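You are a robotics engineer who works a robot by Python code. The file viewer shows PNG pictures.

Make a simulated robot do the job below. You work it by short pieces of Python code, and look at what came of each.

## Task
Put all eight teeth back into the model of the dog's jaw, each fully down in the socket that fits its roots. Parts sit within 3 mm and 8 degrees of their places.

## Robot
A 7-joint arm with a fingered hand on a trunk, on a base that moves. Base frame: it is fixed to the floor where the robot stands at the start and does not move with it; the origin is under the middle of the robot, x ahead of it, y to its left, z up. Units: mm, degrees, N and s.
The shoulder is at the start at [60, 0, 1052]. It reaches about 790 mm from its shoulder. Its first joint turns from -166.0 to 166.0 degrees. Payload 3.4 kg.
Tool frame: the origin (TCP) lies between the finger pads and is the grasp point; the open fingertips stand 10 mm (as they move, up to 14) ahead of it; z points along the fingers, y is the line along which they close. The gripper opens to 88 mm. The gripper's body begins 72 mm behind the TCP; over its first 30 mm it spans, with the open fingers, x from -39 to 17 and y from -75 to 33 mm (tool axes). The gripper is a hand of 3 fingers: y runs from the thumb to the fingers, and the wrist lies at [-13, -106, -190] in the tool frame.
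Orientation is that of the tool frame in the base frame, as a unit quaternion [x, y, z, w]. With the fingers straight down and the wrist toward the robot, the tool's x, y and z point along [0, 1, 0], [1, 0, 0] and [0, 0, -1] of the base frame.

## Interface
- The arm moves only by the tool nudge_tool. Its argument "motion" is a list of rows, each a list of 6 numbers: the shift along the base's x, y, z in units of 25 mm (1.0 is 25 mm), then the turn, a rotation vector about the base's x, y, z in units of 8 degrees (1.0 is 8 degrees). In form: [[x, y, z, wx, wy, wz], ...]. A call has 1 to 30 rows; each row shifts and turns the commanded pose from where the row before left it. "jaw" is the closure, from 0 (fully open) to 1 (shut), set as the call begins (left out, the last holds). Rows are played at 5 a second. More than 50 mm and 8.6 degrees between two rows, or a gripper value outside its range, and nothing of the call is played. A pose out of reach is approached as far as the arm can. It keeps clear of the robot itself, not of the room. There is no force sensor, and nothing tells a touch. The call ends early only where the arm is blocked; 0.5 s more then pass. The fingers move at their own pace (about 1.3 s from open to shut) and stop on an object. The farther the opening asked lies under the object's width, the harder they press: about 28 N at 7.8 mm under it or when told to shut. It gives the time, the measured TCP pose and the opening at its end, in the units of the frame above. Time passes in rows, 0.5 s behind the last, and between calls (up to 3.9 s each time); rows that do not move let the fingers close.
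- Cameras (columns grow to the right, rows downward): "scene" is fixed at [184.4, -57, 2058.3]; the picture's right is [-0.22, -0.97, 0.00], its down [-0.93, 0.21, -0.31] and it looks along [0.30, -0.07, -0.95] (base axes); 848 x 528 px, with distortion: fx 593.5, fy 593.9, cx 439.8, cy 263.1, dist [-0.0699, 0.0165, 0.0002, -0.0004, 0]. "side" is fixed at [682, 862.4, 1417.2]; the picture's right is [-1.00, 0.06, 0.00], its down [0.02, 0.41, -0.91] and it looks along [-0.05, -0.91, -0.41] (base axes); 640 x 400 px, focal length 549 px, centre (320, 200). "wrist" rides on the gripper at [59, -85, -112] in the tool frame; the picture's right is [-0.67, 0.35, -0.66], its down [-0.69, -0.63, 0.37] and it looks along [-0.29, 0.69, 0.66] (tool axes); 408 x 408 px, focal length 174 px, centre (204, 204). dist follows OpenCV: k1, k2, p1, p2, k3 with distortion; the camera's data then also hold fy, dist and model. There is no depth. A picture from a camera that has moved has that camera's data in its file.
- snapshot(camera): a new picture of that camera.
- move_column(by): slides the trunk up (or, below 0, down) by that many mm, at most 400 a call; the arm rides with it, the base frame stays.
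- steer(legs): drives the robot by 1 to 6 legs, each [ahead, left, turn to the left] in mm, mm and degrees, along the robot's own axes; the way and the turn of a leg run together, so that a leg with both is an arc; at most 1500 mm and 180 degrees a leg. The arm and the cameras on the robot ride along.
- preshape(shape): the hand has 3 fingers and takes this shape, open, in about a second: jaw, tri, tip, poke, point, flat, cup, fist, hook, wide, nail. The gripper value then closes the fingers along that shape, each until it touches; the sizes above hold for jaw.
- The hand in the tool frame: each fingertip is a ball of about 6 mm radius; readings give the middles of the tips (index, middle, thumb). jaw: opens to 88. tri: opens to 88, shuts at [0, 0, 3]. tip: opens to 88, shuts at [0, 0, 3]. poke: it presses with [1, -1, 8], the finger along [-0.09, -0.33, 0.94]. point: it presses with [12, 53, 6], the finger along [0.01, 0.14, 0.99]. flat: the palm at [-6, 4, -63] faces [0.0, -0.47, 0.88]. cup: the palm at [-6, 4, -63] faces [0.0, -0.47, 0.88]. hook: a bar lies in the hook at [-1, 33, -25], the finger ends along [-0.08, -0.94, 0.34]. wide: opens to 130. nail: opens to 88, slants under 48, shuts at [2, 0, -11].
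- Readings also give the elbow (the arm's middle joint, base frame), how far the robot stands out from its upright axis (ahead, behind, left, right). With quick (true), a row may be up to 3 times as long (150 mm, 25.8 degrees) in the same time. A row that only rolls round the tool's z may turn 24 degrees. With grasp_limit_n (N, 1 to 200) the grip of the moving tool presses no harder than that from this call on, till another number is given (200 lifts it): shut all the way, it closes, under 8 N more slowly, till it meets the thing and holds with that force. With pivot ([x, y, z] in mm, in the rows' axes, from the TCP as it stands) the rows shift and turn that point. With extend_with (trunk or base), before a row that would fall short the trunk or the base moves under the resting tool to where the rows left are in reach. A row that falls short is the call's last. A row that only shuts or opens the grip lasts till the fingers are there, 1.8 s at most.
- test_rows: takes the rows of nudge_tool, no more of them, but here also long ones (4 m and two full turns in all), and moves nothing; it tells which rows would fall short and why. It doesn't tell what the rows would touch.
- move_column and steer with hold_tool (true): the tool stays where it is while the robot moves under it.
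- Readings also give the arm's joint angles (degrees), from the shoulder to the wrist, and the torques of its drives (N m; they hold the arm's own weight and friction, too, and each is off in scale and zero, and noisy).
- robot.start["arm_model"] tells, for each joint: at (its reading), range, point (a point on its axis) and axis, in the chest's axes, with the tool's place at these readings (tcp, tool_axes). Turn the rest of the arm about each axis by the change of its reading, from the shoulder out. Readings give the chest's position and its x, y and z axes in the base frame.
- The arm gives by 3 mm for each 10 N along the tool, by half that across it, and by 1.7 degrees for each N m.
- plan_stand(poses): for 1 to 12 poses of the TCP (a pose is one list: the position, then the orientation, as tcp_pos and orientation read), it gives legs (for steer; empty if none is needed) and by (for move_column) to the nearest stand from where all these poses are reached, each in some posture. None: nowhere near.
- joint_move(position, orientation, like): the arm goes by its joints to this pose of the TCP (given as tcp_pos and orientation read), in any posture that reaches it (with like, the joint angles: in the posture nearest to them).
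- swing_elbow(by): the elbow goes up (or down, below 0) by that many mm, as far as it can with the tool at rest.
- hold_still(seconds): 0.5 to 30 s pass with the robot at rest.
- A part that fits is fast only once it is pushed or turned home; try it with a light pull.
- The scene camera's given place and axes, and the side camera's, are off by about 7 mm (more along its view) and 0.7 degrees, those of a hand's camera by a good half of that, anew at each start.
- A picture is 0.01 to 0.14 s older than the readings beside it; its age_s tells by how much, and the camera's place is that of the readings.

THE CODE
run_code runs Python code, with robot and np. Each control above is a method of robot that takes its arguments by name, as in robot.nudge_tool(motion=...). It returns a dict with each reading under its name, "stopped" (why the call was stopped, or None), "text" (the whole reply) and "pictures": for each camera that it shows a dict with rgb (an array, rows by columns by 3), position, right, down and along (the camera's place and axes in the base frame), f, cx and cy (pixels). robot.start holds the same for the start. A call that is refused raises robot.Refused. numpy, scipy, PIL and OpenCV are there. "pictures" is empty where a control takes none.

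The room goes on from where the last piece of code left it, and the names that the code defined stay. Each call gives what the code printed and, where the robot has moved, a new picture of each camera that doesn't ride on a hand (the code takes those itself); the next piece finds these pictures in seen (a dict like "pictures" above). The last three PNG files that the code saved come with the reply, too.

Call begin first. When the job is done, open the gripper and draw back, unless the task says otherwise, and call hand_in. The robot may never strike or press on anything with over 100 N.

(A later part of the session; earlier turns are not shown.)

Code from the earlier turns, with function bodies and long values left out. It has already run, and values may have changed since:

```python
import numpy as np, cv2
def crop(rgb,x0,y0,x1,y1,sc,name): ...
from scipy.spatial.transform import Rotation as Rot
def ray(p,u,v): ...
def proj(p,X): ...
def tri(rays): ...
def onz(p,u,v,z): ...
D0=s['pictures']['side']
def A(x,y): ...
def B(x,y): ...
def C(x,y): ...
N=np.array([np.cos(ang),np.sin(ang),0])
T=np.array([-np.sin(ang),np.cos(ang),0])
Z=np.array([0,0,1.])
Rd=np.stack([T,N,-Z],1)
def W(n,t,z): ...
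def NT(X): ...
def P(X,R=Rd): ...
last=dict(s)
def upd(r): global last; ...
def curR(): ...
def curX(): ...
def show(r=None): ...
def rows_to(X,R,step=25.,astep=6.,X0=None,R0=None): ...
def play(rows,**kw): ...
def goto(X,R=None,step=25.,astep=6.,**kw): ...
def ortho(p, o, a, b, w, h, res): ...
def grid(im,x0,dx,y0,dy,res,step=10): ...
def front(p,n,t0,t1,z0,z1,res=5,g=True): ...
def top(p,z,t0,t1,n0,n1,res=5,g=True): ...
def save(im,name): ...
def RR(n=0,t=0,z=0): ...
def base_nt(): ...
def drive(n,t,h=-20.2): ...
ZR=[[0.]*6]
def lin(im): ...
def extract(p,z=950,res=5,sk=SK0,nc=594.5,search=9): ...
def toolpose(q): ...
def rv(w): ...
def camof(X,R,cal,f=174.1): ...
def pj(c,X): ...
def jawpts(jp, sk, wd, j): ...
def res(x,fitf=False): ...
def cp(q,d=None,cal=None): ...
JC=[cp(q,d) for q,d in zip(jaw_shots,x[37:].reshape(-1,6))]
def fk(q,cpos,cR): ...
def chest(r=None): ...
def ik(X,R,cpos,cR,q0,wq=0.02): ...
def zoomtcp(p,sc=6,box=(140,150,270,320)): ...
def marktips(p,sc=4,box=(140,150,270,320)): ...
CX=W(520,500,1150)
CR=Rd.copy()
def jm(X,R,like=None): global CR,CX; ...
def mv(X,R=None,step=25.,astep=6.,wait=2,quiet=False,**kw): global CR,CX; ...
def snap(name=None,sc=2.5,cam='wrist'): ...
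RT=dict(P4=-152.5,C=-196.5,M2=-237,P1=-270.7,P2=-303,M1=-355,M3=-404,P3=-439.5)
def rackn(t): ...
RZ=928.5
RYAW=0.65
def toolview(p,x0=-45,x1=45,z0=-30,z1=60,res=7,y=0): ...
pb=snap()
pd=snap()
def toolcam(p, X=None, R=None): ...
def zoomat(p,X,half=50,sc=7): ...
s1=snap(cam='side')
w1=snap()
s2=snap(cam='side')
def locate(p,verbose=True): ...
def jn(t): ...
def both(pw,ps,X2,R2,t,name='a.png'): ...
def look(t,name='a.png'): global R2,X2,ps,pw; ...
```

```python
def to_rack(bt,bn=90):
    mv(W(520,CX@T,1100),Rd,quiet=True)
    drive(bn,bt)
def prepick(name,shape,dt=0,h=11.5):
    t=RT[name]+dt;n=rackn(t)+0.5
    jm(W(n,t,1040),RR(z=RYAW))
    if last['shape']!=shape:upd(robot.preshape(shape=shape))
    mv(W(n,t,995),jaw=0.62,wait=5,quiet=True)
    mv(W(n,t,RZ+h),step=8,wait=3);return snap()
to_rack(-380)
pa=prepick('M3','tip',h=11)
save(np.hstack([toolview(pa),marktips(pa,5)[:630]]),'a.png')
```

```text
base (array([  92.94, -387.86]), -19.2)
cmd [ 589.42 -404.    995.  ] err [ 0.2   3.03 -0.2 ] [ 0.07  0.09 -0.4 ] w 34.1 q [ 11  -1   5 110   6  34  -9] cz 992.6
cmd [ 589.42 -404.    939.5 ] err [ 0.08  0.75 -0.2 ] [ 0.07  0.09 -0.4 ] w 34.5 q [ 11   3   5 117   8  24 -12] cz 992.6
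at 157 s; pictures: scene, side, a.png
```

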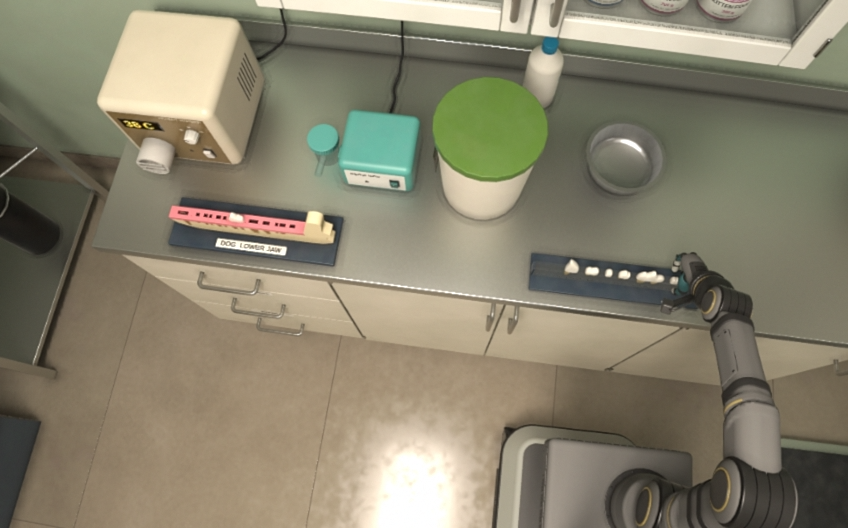

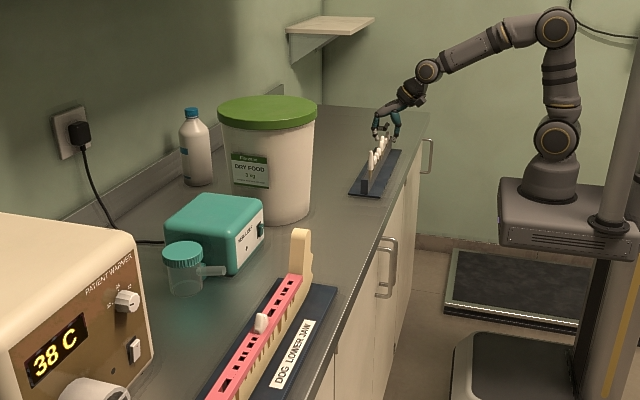

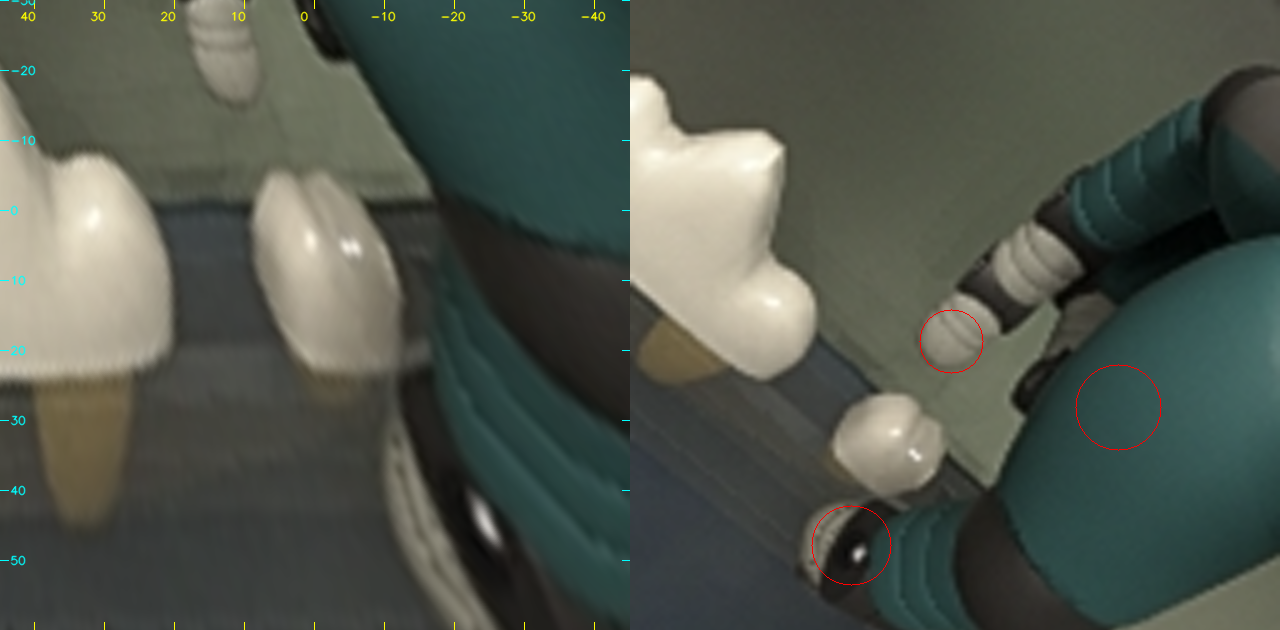

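```python
def grab(F=10,up=90):
    global pa,pb,pd
    pa=snap()
    r=mv(CX,jaw=1.0,grasp_limit_n=F,wait=8);pb=snap();print(r['fingertips'])
    r=mv(CX+W(0,0,20),step=4,wait=0,quiet=True)
    r=mv(CX+W(0,0,up-20),step=10,wait=2);pd=snap();print(r['fingertips'])
    save(np.hstack([toolview(q,-35,35) for q in (pa,pb,pd)]),'a.png')
mv(CX+W(-1.2,-0.3,0),wait=2)
grab(10)
```

```text
cmd [ 588.22 -404.3   939.5 ] err [-0.1   0.75  0.  ] [ 0.07  0.09 -0.4 ] w 34.5 q [ 11   2   5 117   8  24 -12] cz 992.6
cmd [ 588.22 -404.3   939.5 ] err [0.15 0.95 0.2 ] [ 0.07  0.09 -0.4 ] w 6.2 q [ 11   2   5 117   8  24 -12] cz 992.6
[[1.2, 9.1, 3.4], [-7.4, -2.8, -48.5], [0.6, -10.1, 1.8]]
cmd [ 588.22 -404.3  1029.5 ] err [ 0.08 -0.88  1.1 ] [ 0.07  0.09 -0.4 ] w 6.1 q [ 11  -3   4 105   6  41  -9] cz 992.6
[[1.0, 7.9, 2.7], [-7.7, -1.5, -48.9], [0.6, -10.1, 1.8]]
at 164 s; pictures: scene, side, a.png
```

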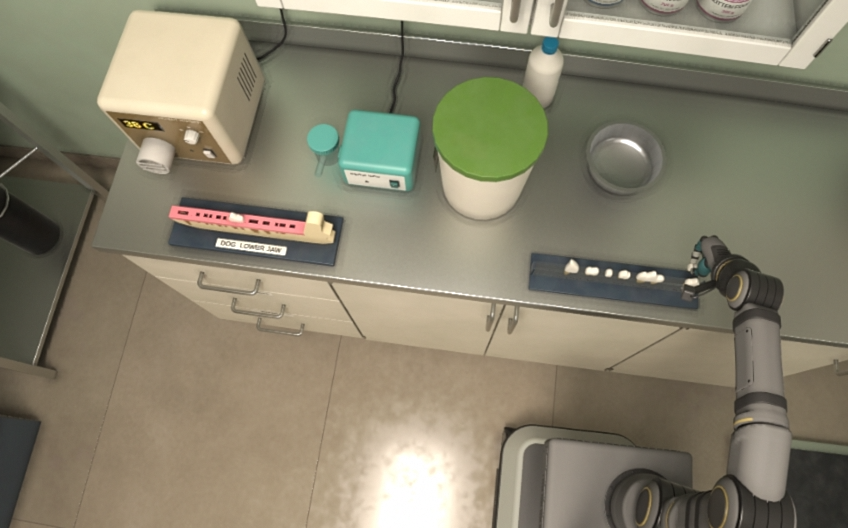

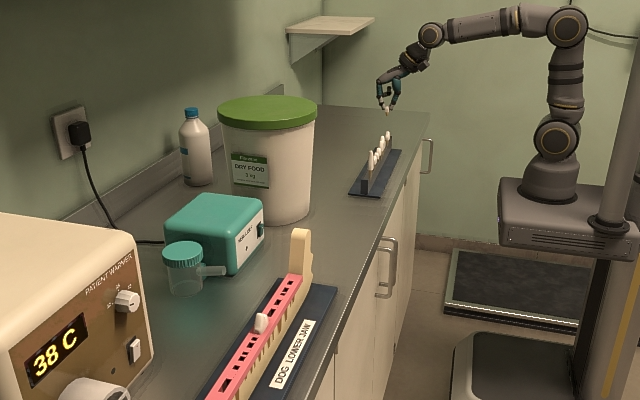

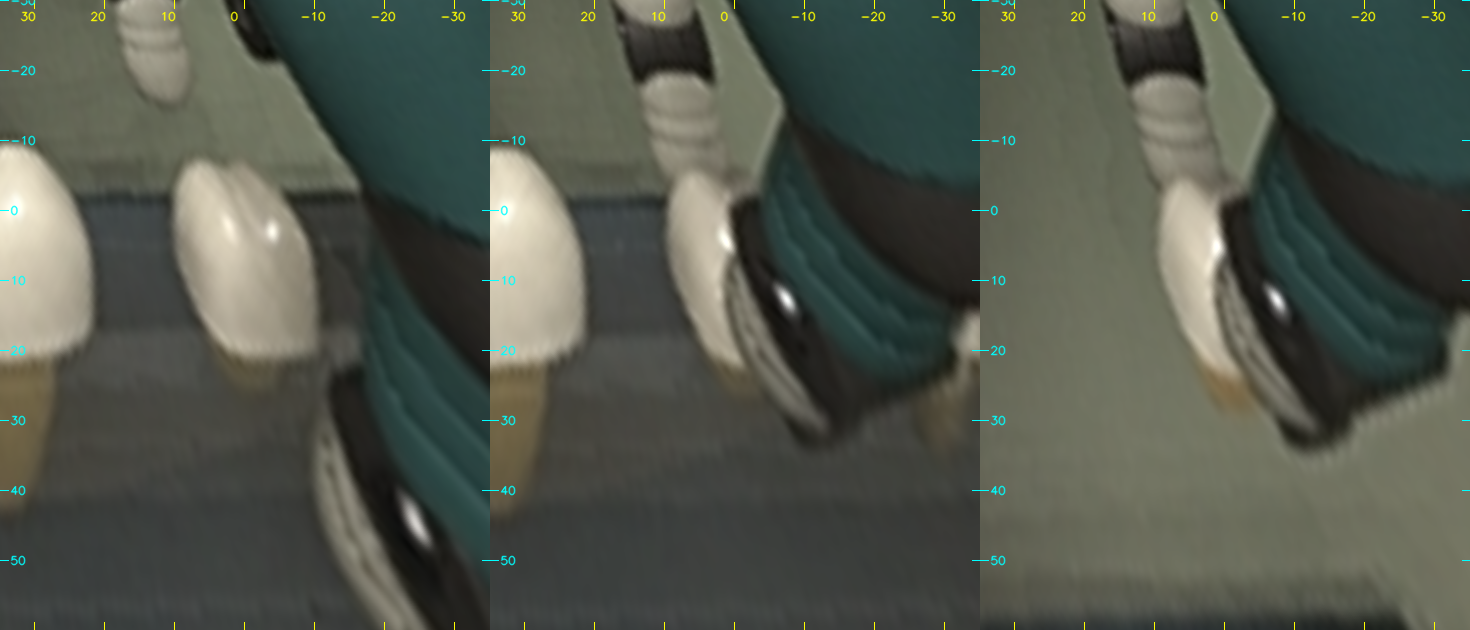

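```python
o_,r_=ray(D0,345,212);SHOW=o_+r_*355+Z*15;print(NT(SHOW))
d=D0['position']-SHOW;az=np.degrees(np.arctan2(-(d@N),d@T));print(az)
def to_jaw(bt=500,bn=90):
    mv(W(520,CX@T,1100),Rd,quiet=True)
    drive(bn,bt)
    jm(W(520,540,1120),Rd)
def sideview(p,plane,res=9):
    c=toolcam(p,p['CX']+OFFS,p['CR'])
    if plane=='y':  # seen from +x: y to the left
        im=ortho(c,np.array([0,30.,-25]),np.array([0,-1.,0]),np.array([0,0,1.]),60,85,res);return grid(im,30,-1,-25,1,res)
    im=ortho(c,np.array([-35.,0,-25]),np.array([1.,0,0]),np.array([0,0,1.]),70,85,res);return grid(im,-35,1,-25,1,res)
OFFS=np.zeros(3)
def inspect():
    global s1,s2,w1
    r=mv(SHOW,RR(z=az),wait=3,quiet=True);s1=snap(cam='side');w1=snap();print(r['fingertips'],r['grip_width'])
    r=mv(SHOW,RR(z=az+70),wait=3,quiet=True);s2=snap(cam='side');print(r['fingertips'],r['grip_width'])
    save(np.hstack([sideview(s1,'y'),sideview(s2,'x'),toolview(w1,-25,25,-25,60,9)]),'a.png')
to_jaw();inspect()
```

```text
[ 419.22  733.58 1279.83]
13.886097663713233
base (array([ 82.93, 480.38]), -18.4)
[[1.0, 7.9, 2.7], [-7.7, -1.5, -48.9], [-0.2, -8.8, 1.8]] 6.1
[[1.0, 7.9, 2.7], [-7.7, -1.5, -48.9], [-0.8, -8.9, 1.9]] 6.0
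at 177 s; pictures: scene, side, a.png
```

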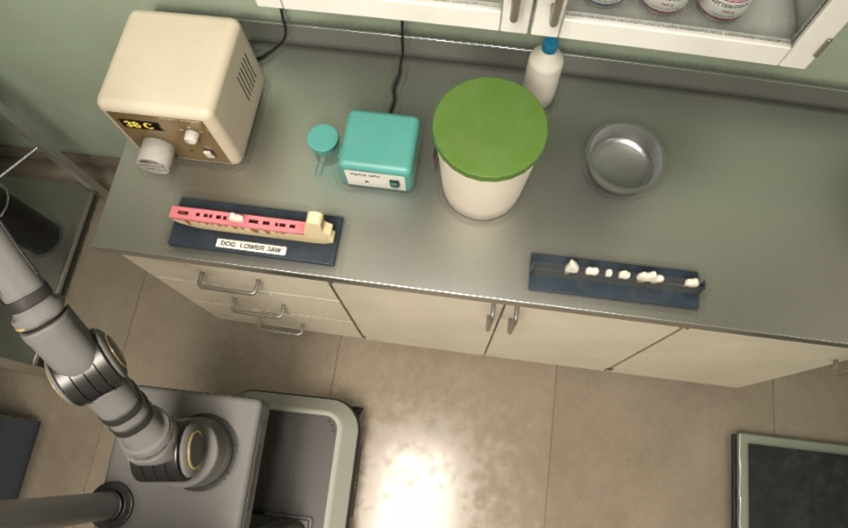

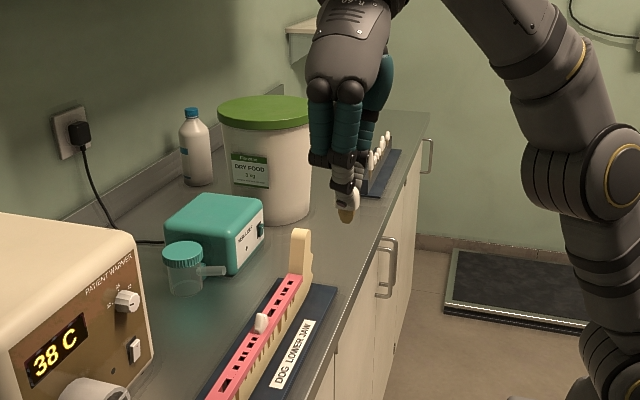

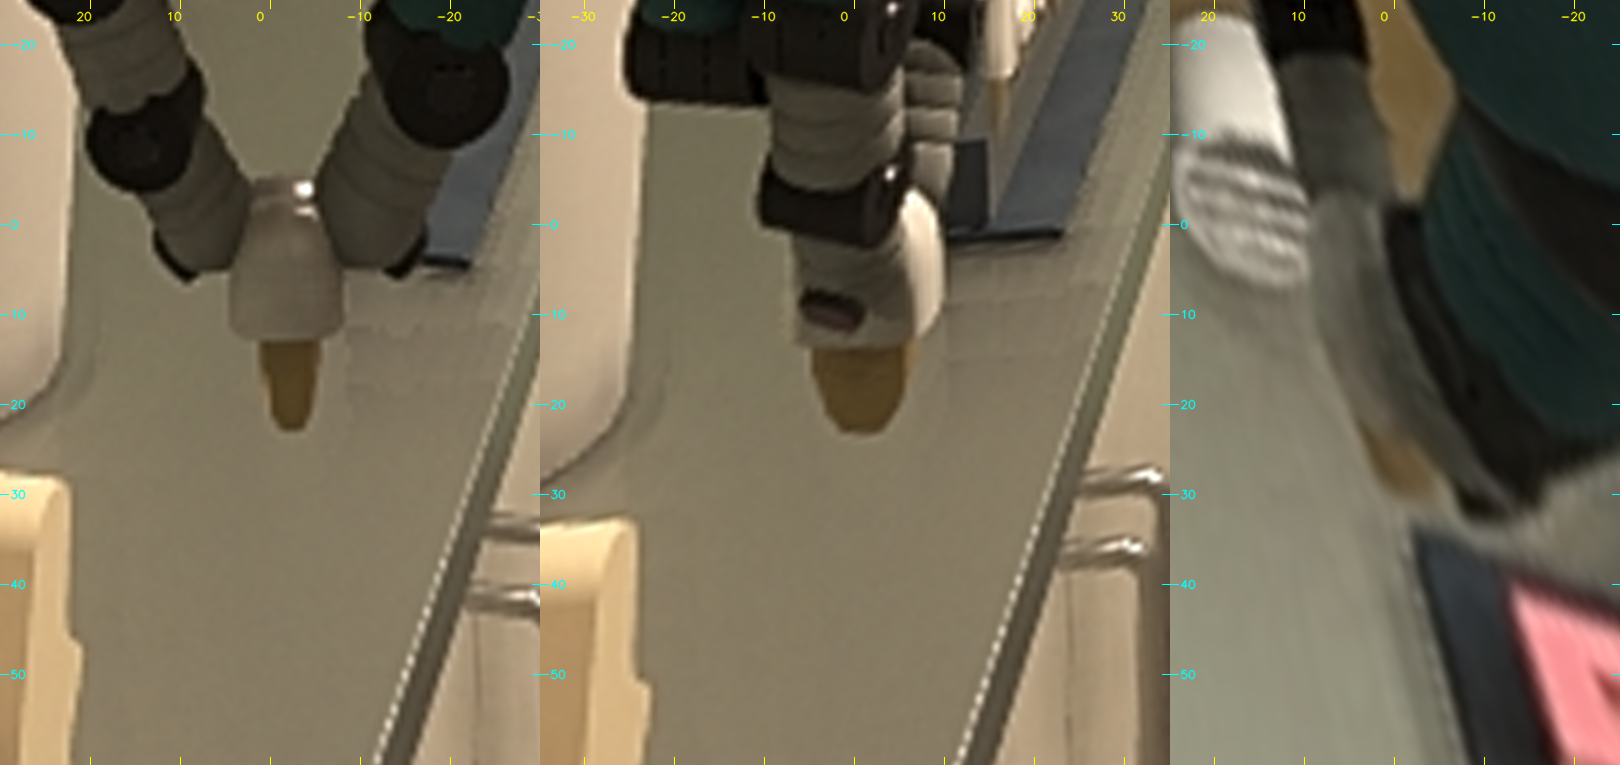

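```python
mv(W(520,500,1120),Rd,quiet=True)
jm(W(580,400,1080),RR(z=0.3))
mv(W(598.6,369.2,1000),step=12,wait=2);pw=snap();locate(pw)
mv(W(598.6,369.2,975),step=5,wait=3);look(369)
```

```text
cmd [ 598.6  369.2 1000. ] err [-0.72 -0.26  0.1 ] [-0.22 -0.12  0.11] w 6.2 q [ 30   7   8 100  18  39 -31] cz 993.4
socks [4, 5, 8, 9, 10, 11, 12] corr [ 1.49 -0.23  0.77] [0.14 0.   0.04] rms 0.89 true [ 599.51  368.43 1000.24] true-cmd [ 0.91 -0.77  0.24] [-0.08 -0.14  0.12]
cmd [598.6 369.2 975. ] err [ 0.48 -0.35 -0.3 ] [-0.22 -0.12  0.11] w 6.2 q [ 30   9   8 103  19  35 -33] cz 993.4
socks [5, 8, 9, 10, 11] corr [ 1.24 -1.09  0.19] [ 0.11  0.01 -0.01] rms 0.96 true [600.24 368.41 975.08] true-cmd [ 1.64 -0.79  0.08] [-0.05 -0.12  0.1 ]
tips [[1.0, 7.9, 2.7], [-7.7, -1.5, -48.9], [1.2, -8.4, 2.6]] tq [-0.46, -8.2, 0.52, -4.85, 0.15, -0.45, 0.03]
at 186 s; pictures: scene, side, a.png
```

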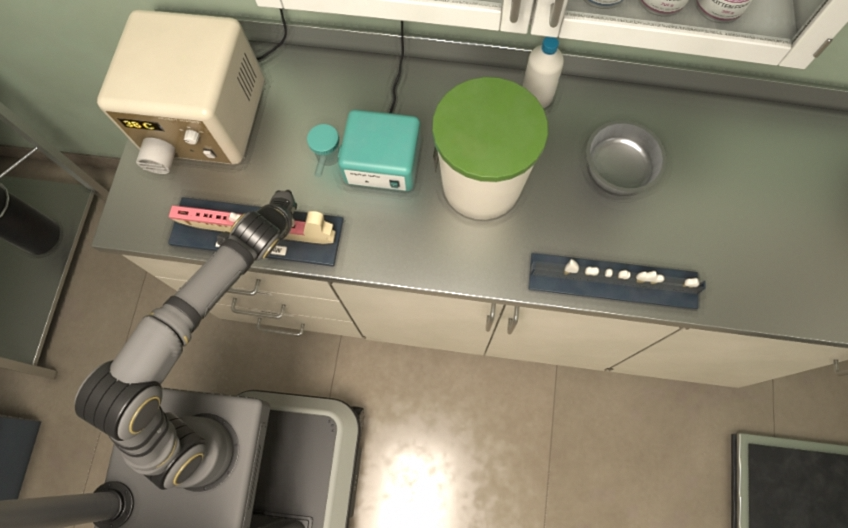

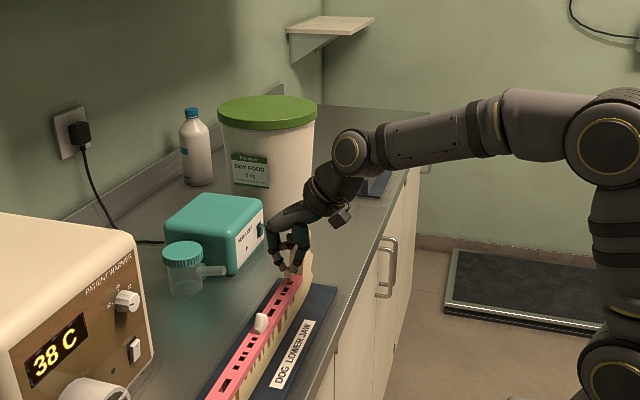

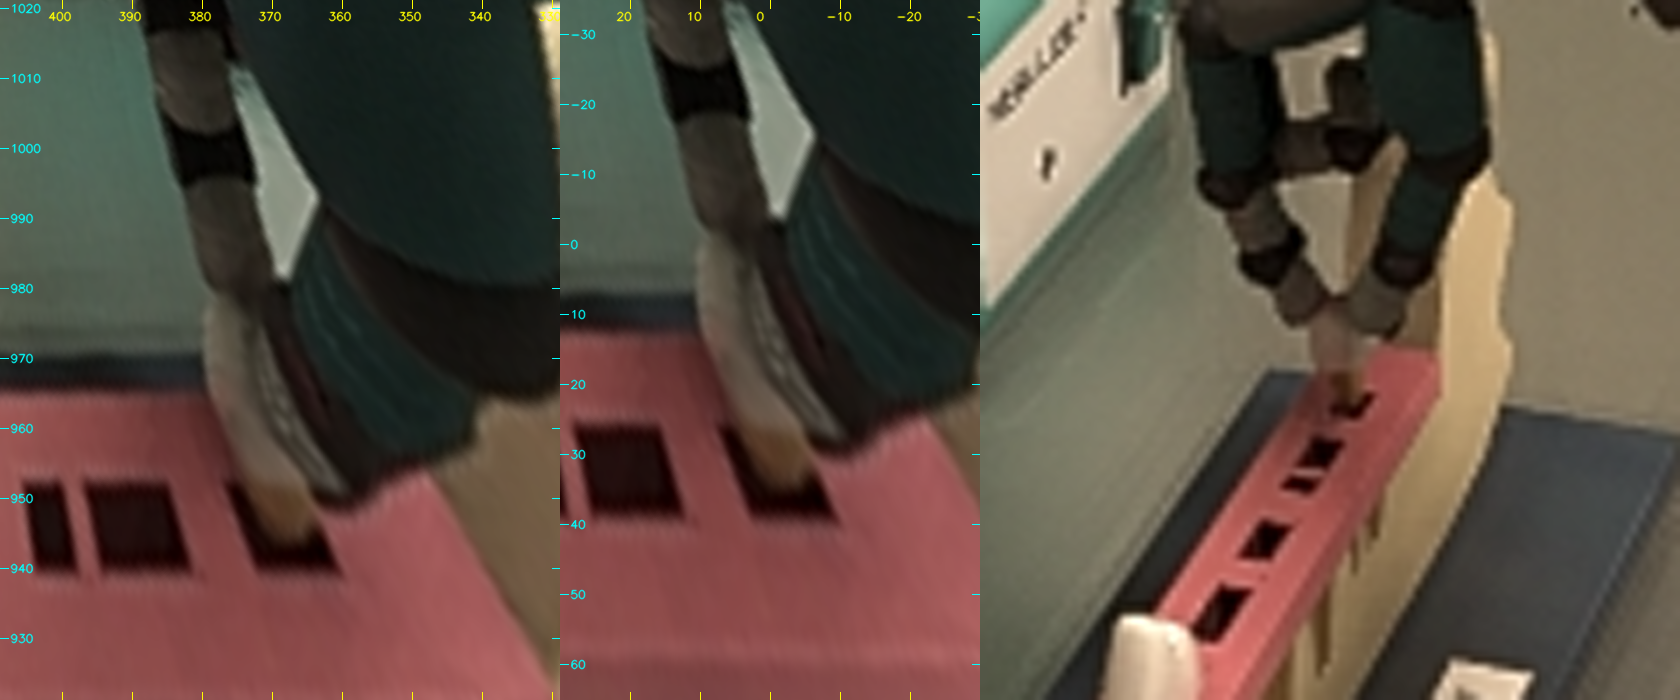

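```python
mv(W(598.0,369.4,964),step=2.5,wait=2);look(369)
```

```text
cmd [598.  369.4 964. ] err [ 0.73 -1.32  0.7 ] [-0.22 -0.12  0.11] w 5.6 q [ 30  10   8 104  20  33 -34] cz 993.4
socks [5, 8, 9, 10] corr [ 1.16  0.64 -0.25] [0.05 0.   0.01] rms 0.94 true [600.51 368.91 964.44] true-cmd [ 2.51 -0.49  0.44] [-0.16 -0.12  0.05]
tips [[1.2, 7.3, 3.2], [-7.5, -2.2, -47.2], [-0.7, -9.1, 2.2]] tq [-0.43, -7.33, 0.45, -4.98, 0.1, -0.36, 0.04]
at 188 s; pictures: scene, side, a.png
```

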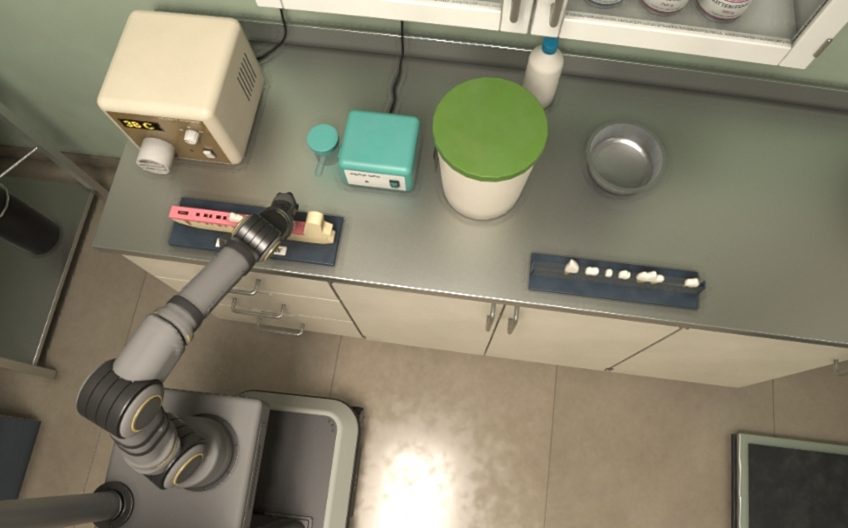

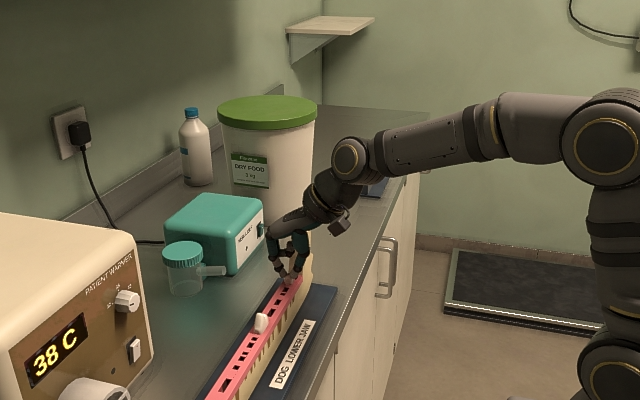

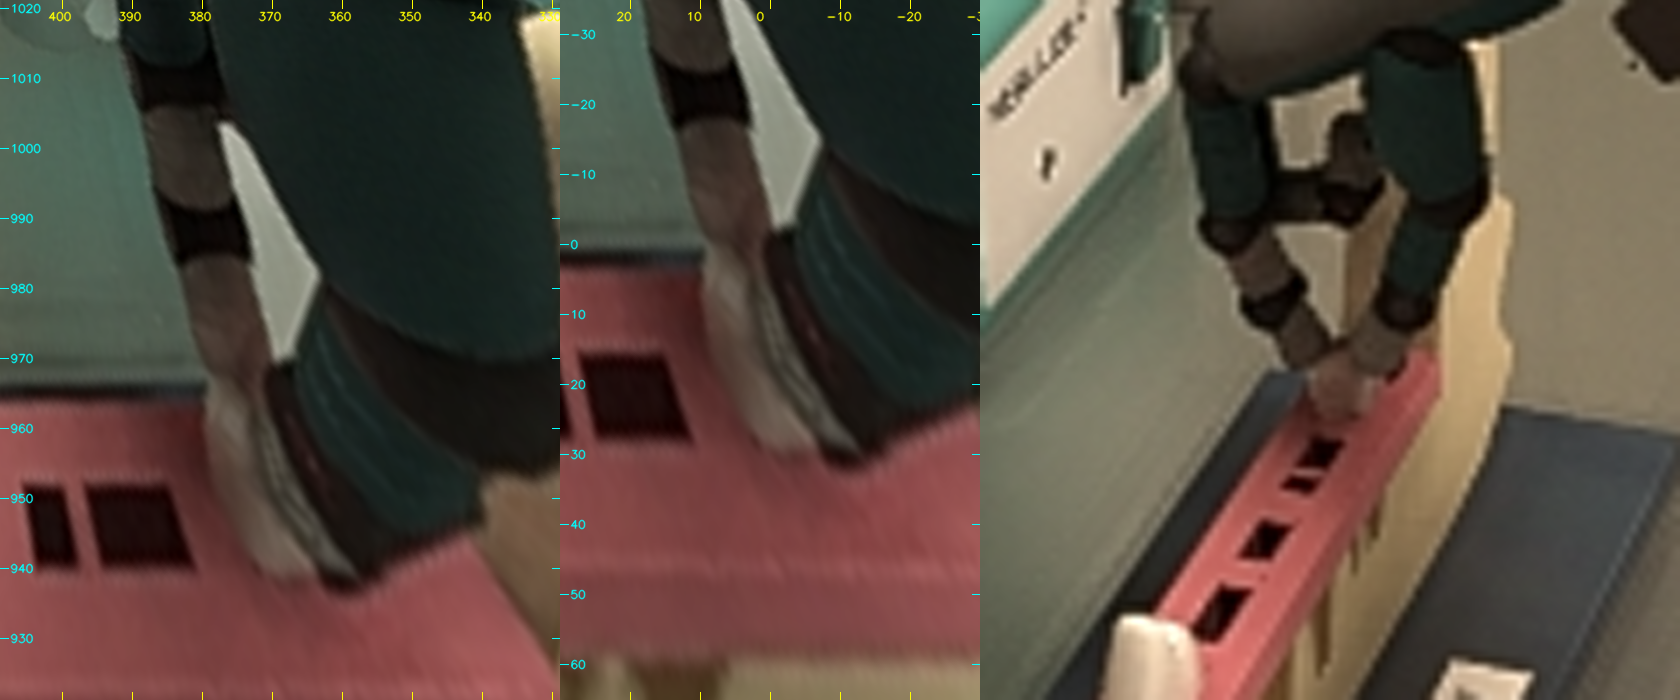

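```python
mv(W(597.5,369.4,960.5),step=1.5,wait=2);look(369,'a.png')
mv(CX,jaw=0.62,wait=5)
mv(W(597.5,372,1000),step=8,wait=1,quiet=True)
mv(W(620,385,1010),RR(-15,0,20),wait=3);look(385,'b.png')
```

```text
cmd [597.5 369.4 960.5] err [ 1.07 -0.31  0.9 ] [-0.2  -0.28  0.11] w 4.8 q [ 30   9   8 104  20  33 -34] cz 993.4
socks [5, 8, 9, 10] corr [ 1.09 -0.68  0.04] [ 0.07  0.01 -0.  ] rms 0.93 true [599.6  369.09 962.58] true-cmd [ 2.1  -0.31  2.08] [-0.14 -0.25  0.07]
tips [[1.1, 8.0, 2.9], [-7.2, -2.2, -46.1], [-0.7, -9.1, 2.2]] tq [-0.67, -6.41, 0.72, -3.76, 0.1, -0.13, 0.03]
cmd [597.5 369.4 960.5] err [ 0.96 -0.89  0.5 ] [-0.22 -0.12  0.11] w 30.9 q [ 30  10   8 104  20  33 -34] cz 993.4
cmd [ 620.  385. 1010.] err [ 0.56  0.49 -0.2 ] [-0.16  0.09  0.02] w 30.9 q [ 27   9  11  97  14  37 -49] cz 993.4
socks [1, 2, 3, 4, 5, 8, 9, 10, 11] corr [ 0.18 -0.01  0.01] [0.1  0.03 0.07] rms 0.68 true [ 621.3   385.95 1010.  ] true-cmd [ 1.3   0.95 -0.  ] [-0.04  0.11  0.13]
tips [[0.0, 22.3, 4.7], [-6.7, -3.1, -39.6], [-0.4, -22.8, 2.4]] tq [-0.29, -7.99, 0.38, -5.14, 0.15, -0.42, 0.05]
at 195 s; pictures: scene, side, a.png, b.png
```

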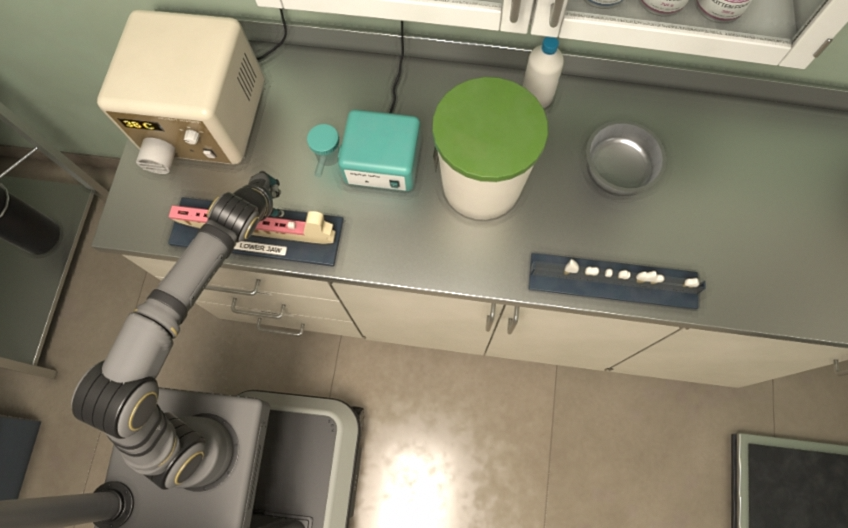

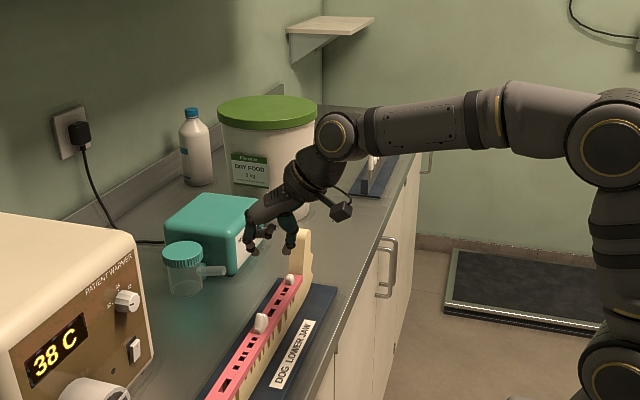

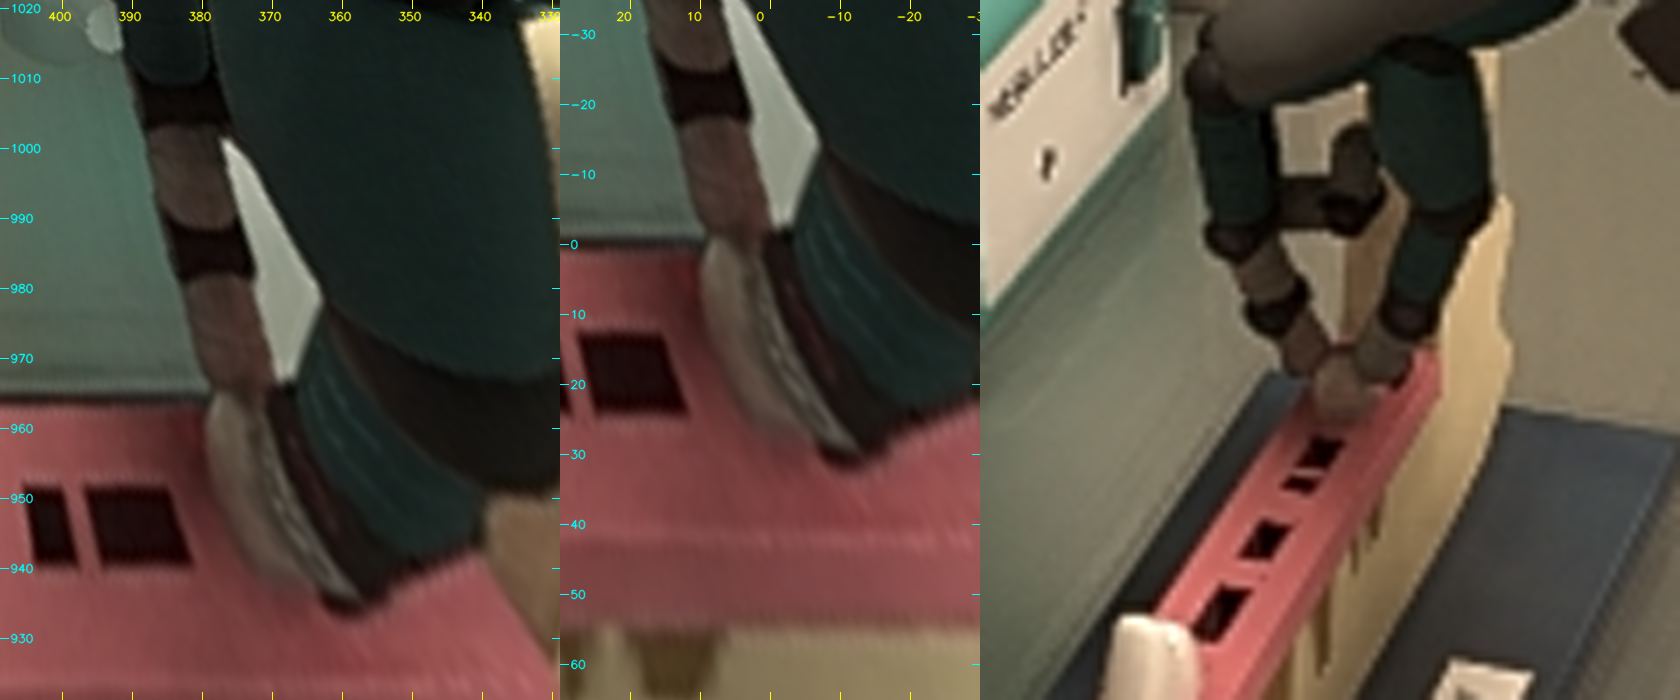

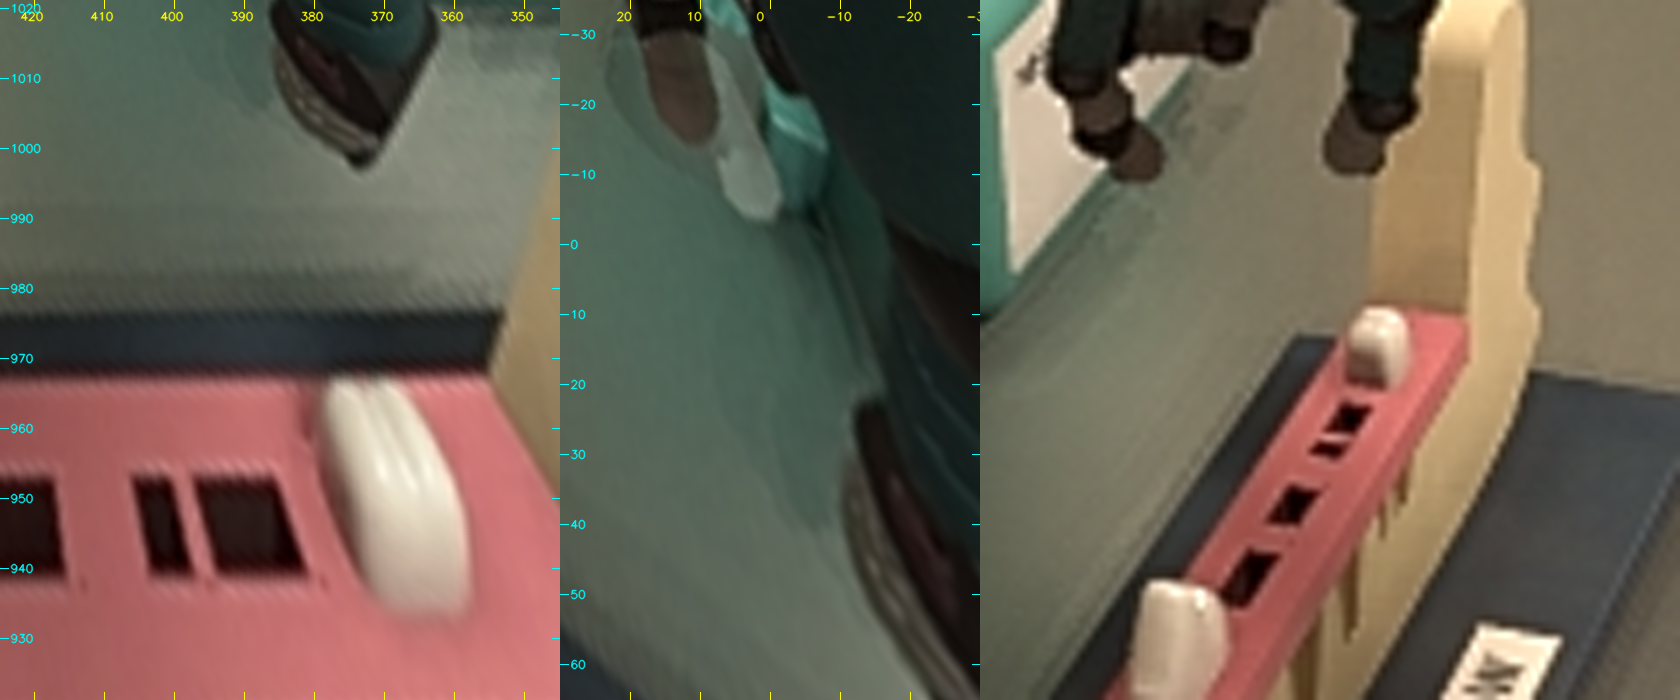

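```python
def column(z):
    global CX
    by=float(z-last['chest position'][2]);r=upd(robot.move_column(by=by));CX=CX+Z*by;return r
to_rack(-390,165)
column(1108);show()
upd(robot.preshape(shape='tri'))
t=RT['M2'];n=rackn(t)
jm(W(n,t-20,1050),RR(z=RYAW),like=[-20,0,0,120,0,20,20]);show()
def yawrows(a,step=7.5):
    k=int(np.ceil(abs(a)/step));return [[0.,0.,0.,0.,0.,float(a/k/8)]]*k
print(robot.test_rows(motion=yawrows(180))['text'])
q=np.array(last['joint angles'])
for a in range(0,181,30):
    q,e=ik(CX,RR(z=a),*chest(),q);print(a,q.round(0),round(e,1),NT(fk(q,*chest())[2][[3,5,6]]).round(0).tolist())
```

```text
base (array([ 158.78, -377.39]), -18.9)
t=203.3 ntz [ 595.4  -479.82 1214.2 ] rot vs Rd [-0.03  0.16 -0.32] w 30.9 base [18.8, -408.6, -18.9] q [31.6, -10.8, 6.2, 100.7, 18.0, 56.8, -28.8]
t=207.0 ntz [ 586.64 -257.04 1050.3 ] rot vs Rd [-0.13 -0.19  0.57] w 79.7 base [18.8, -408.6, -18.9] q [-9.5, -7.7, 10.6, 128.8, -26.6, 26.2, 42.0]
every row is in reach
fingertips at the last pose, as now bent (base frame): [[413.0, -434.0, 1048.0], [418.0, -421.0, 1047.0], [509.0, -461.0, 1049.0]]
0 [-10.  -8.  11. 129. -27.  27.  43.] 0.0 [[216.0, -371.0, 1371.0], [481.0, -270.0, 1240.0], [523.0, -270.0, 1184.0]]
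30 [-21.  -7. -11. 128.  23.  25. -37.] 0.0 [[224.0, -382.0, 1371.0], [502.0, -321.0, 1240.0], [538.0, -300.0, 1184.0]]
60 [-16.   1. -14. 119.  44.  46. -84.] 0.0 [[260.0, -373.0, 1368.0], [545.0, -355.0, 1240.0], [566.0, -319.0, 1184.0]]
90 [ -11.   13.  -12.  105.   43.   68. -108.] 0.0 [[309.0, -364.0, 1355.0], [600.0, -363.0, 1240.0], [600.0, -321.0, 1184.0]]
120 [ -10.   23.   -8.   90.   36.   86. -126.] 0.0 [[353.0, -356.0, 1333.0], [651.0, -342.0, 1240.0], [630.0, -306.0, 1184.0]]
150 [ -11.   32.   -4.   77.   25.  101. -144.] 0.0 [[384.0, -343.0, 1310.0], [685.0, -299.0, 1240.0], [649.0, -278.0, 1184.0]]
180 [ -15.   37.   -0.   70.   10.  109. -164.] 0.0 [[397.0, -327.0, 1296.0], [693.0, -244.0, 1240.0], [651.0, -244.0, 1184.0]]
at 207 s; pictures: scene, side
```

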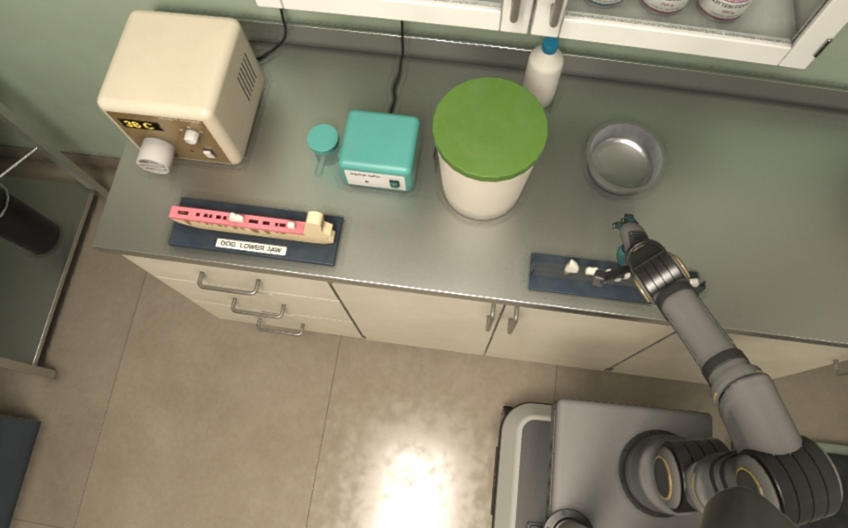

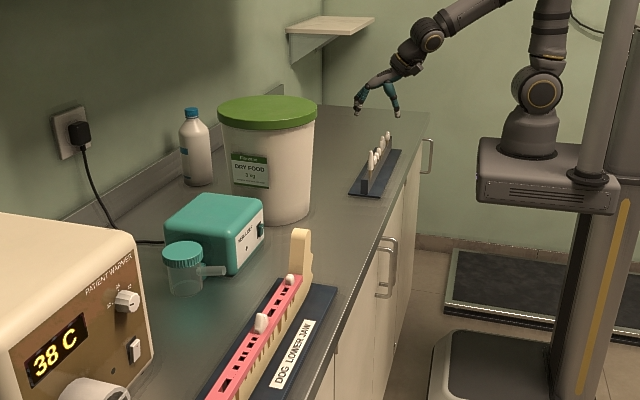

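```python
def yaw(a,step=7.5,wait=2,**kw):
    global CR
    r=play(yawrows(a,step)+ZR*wait,**kw);CR=rv(Z*a)@CR
    print('yaw err',NT(curX()-CX),NT(Rot.from_matrix(curR()@CR.T).as_rotvec(degrees=True)),np.round(r['joint angles']).astype(int),r['grip_width'],r['chest position'][2]);return r
yaw(180,jaw=0.62)
t=RT['M2'];n=rackn(t)-0.5
mv(W(n,t,1000),wait=3);pa=snap('w.png')
save(front(cp(pa),rackn(t),-340,-150,890,1000,7),'a.png')
```

```text
yaw err [-0.14 -0.13 -0.2 ] [-0.07 -0.09  0.01] [ -19   37   -7   69   13  110 -167] 34.1 1107.3
cmd [ 586.63 -237.   1000.  ] err [-0.28 -1.29  0.9 ] [ 0.03 -0.16 -0.08] w 34.1 q [ -20   41   -6   72   13  103 -166] cz 1107.3
at 216 s; pictures: scene, side, w.png, a.png
```

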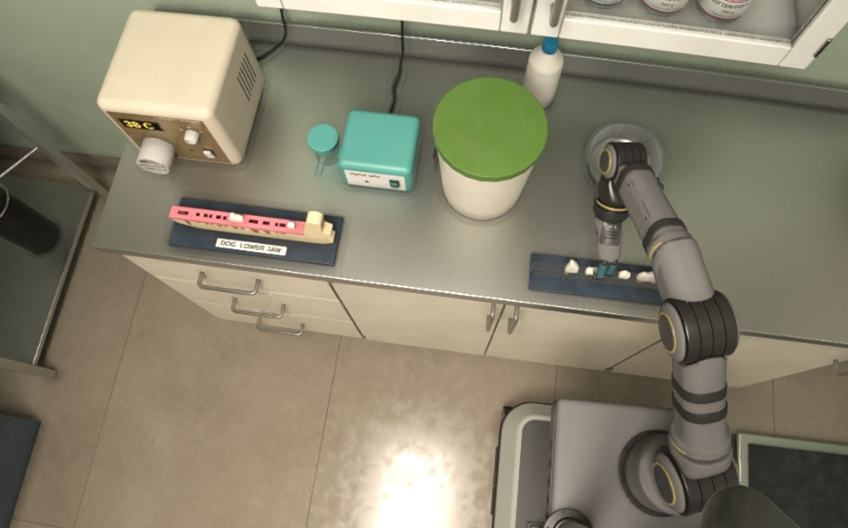

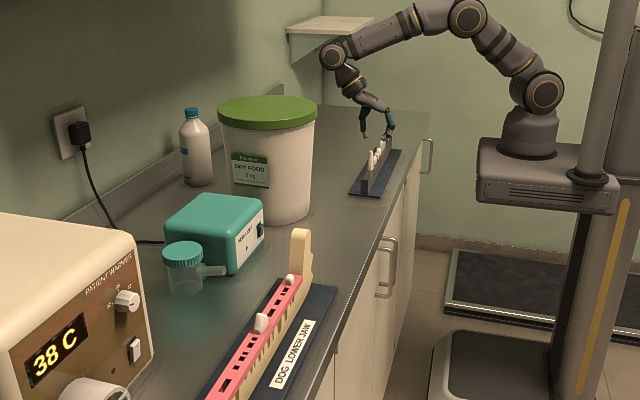

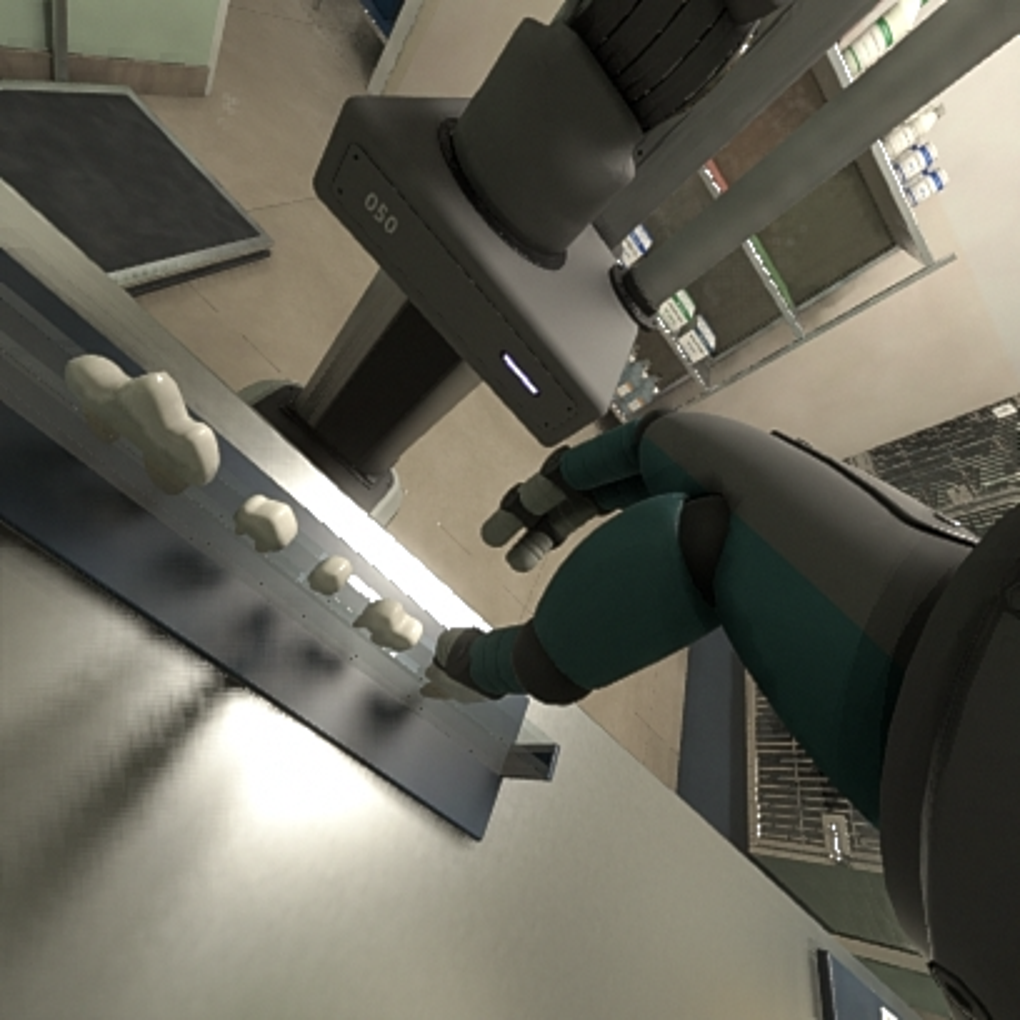

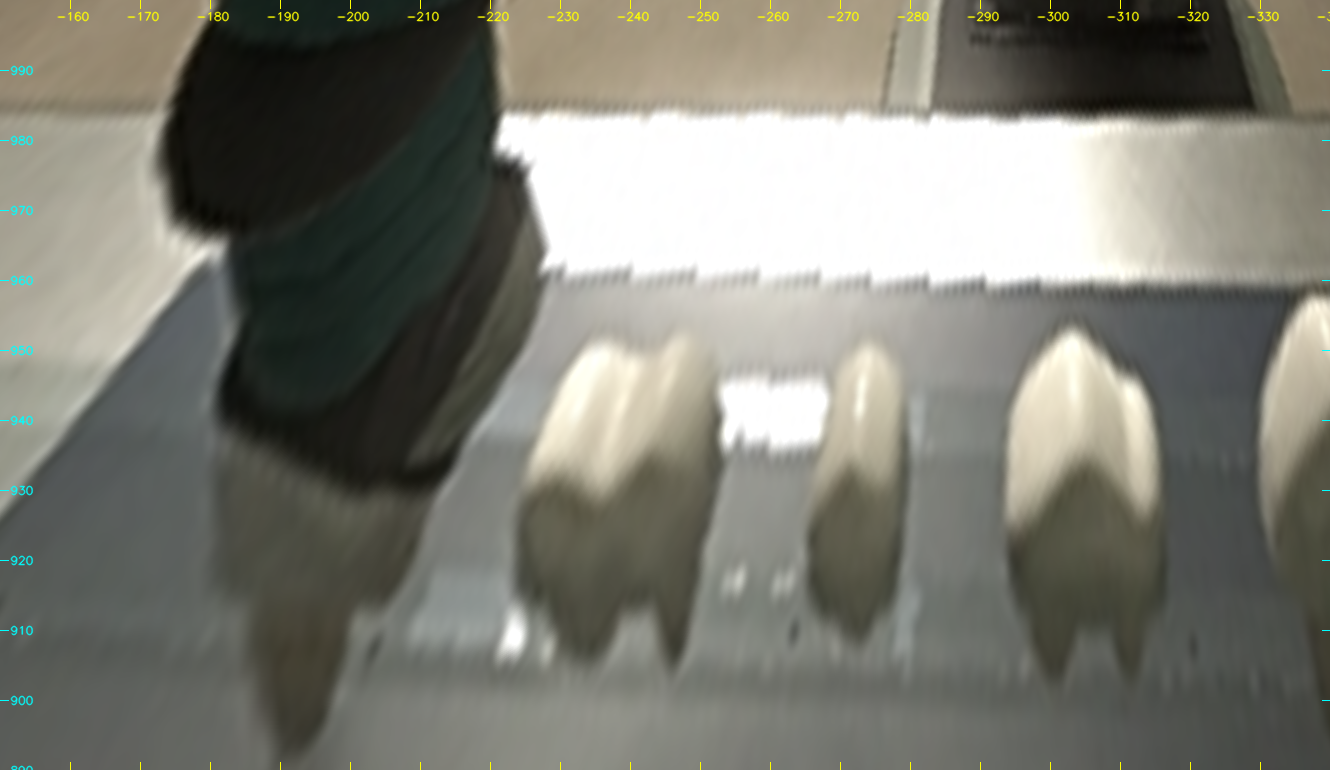

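```python
mv(W(n+0.3,-237.5,RZ+10),step=8,wait=3);pa=snap()
save(np.hstack([toolview(pa),marktips(pa,5)[:630]]),'a.png')
```

```text
cmd [ 586.93 -237.5   938.5 ] err [ 0.13 -2.45 -0.9 ] [-0.07 -0.09 -0.08] w 34.1 q [ -19   47   -5   74   13   95 -167] cz 1107.3
at 219 s; pictures: scene, side, a.png
```

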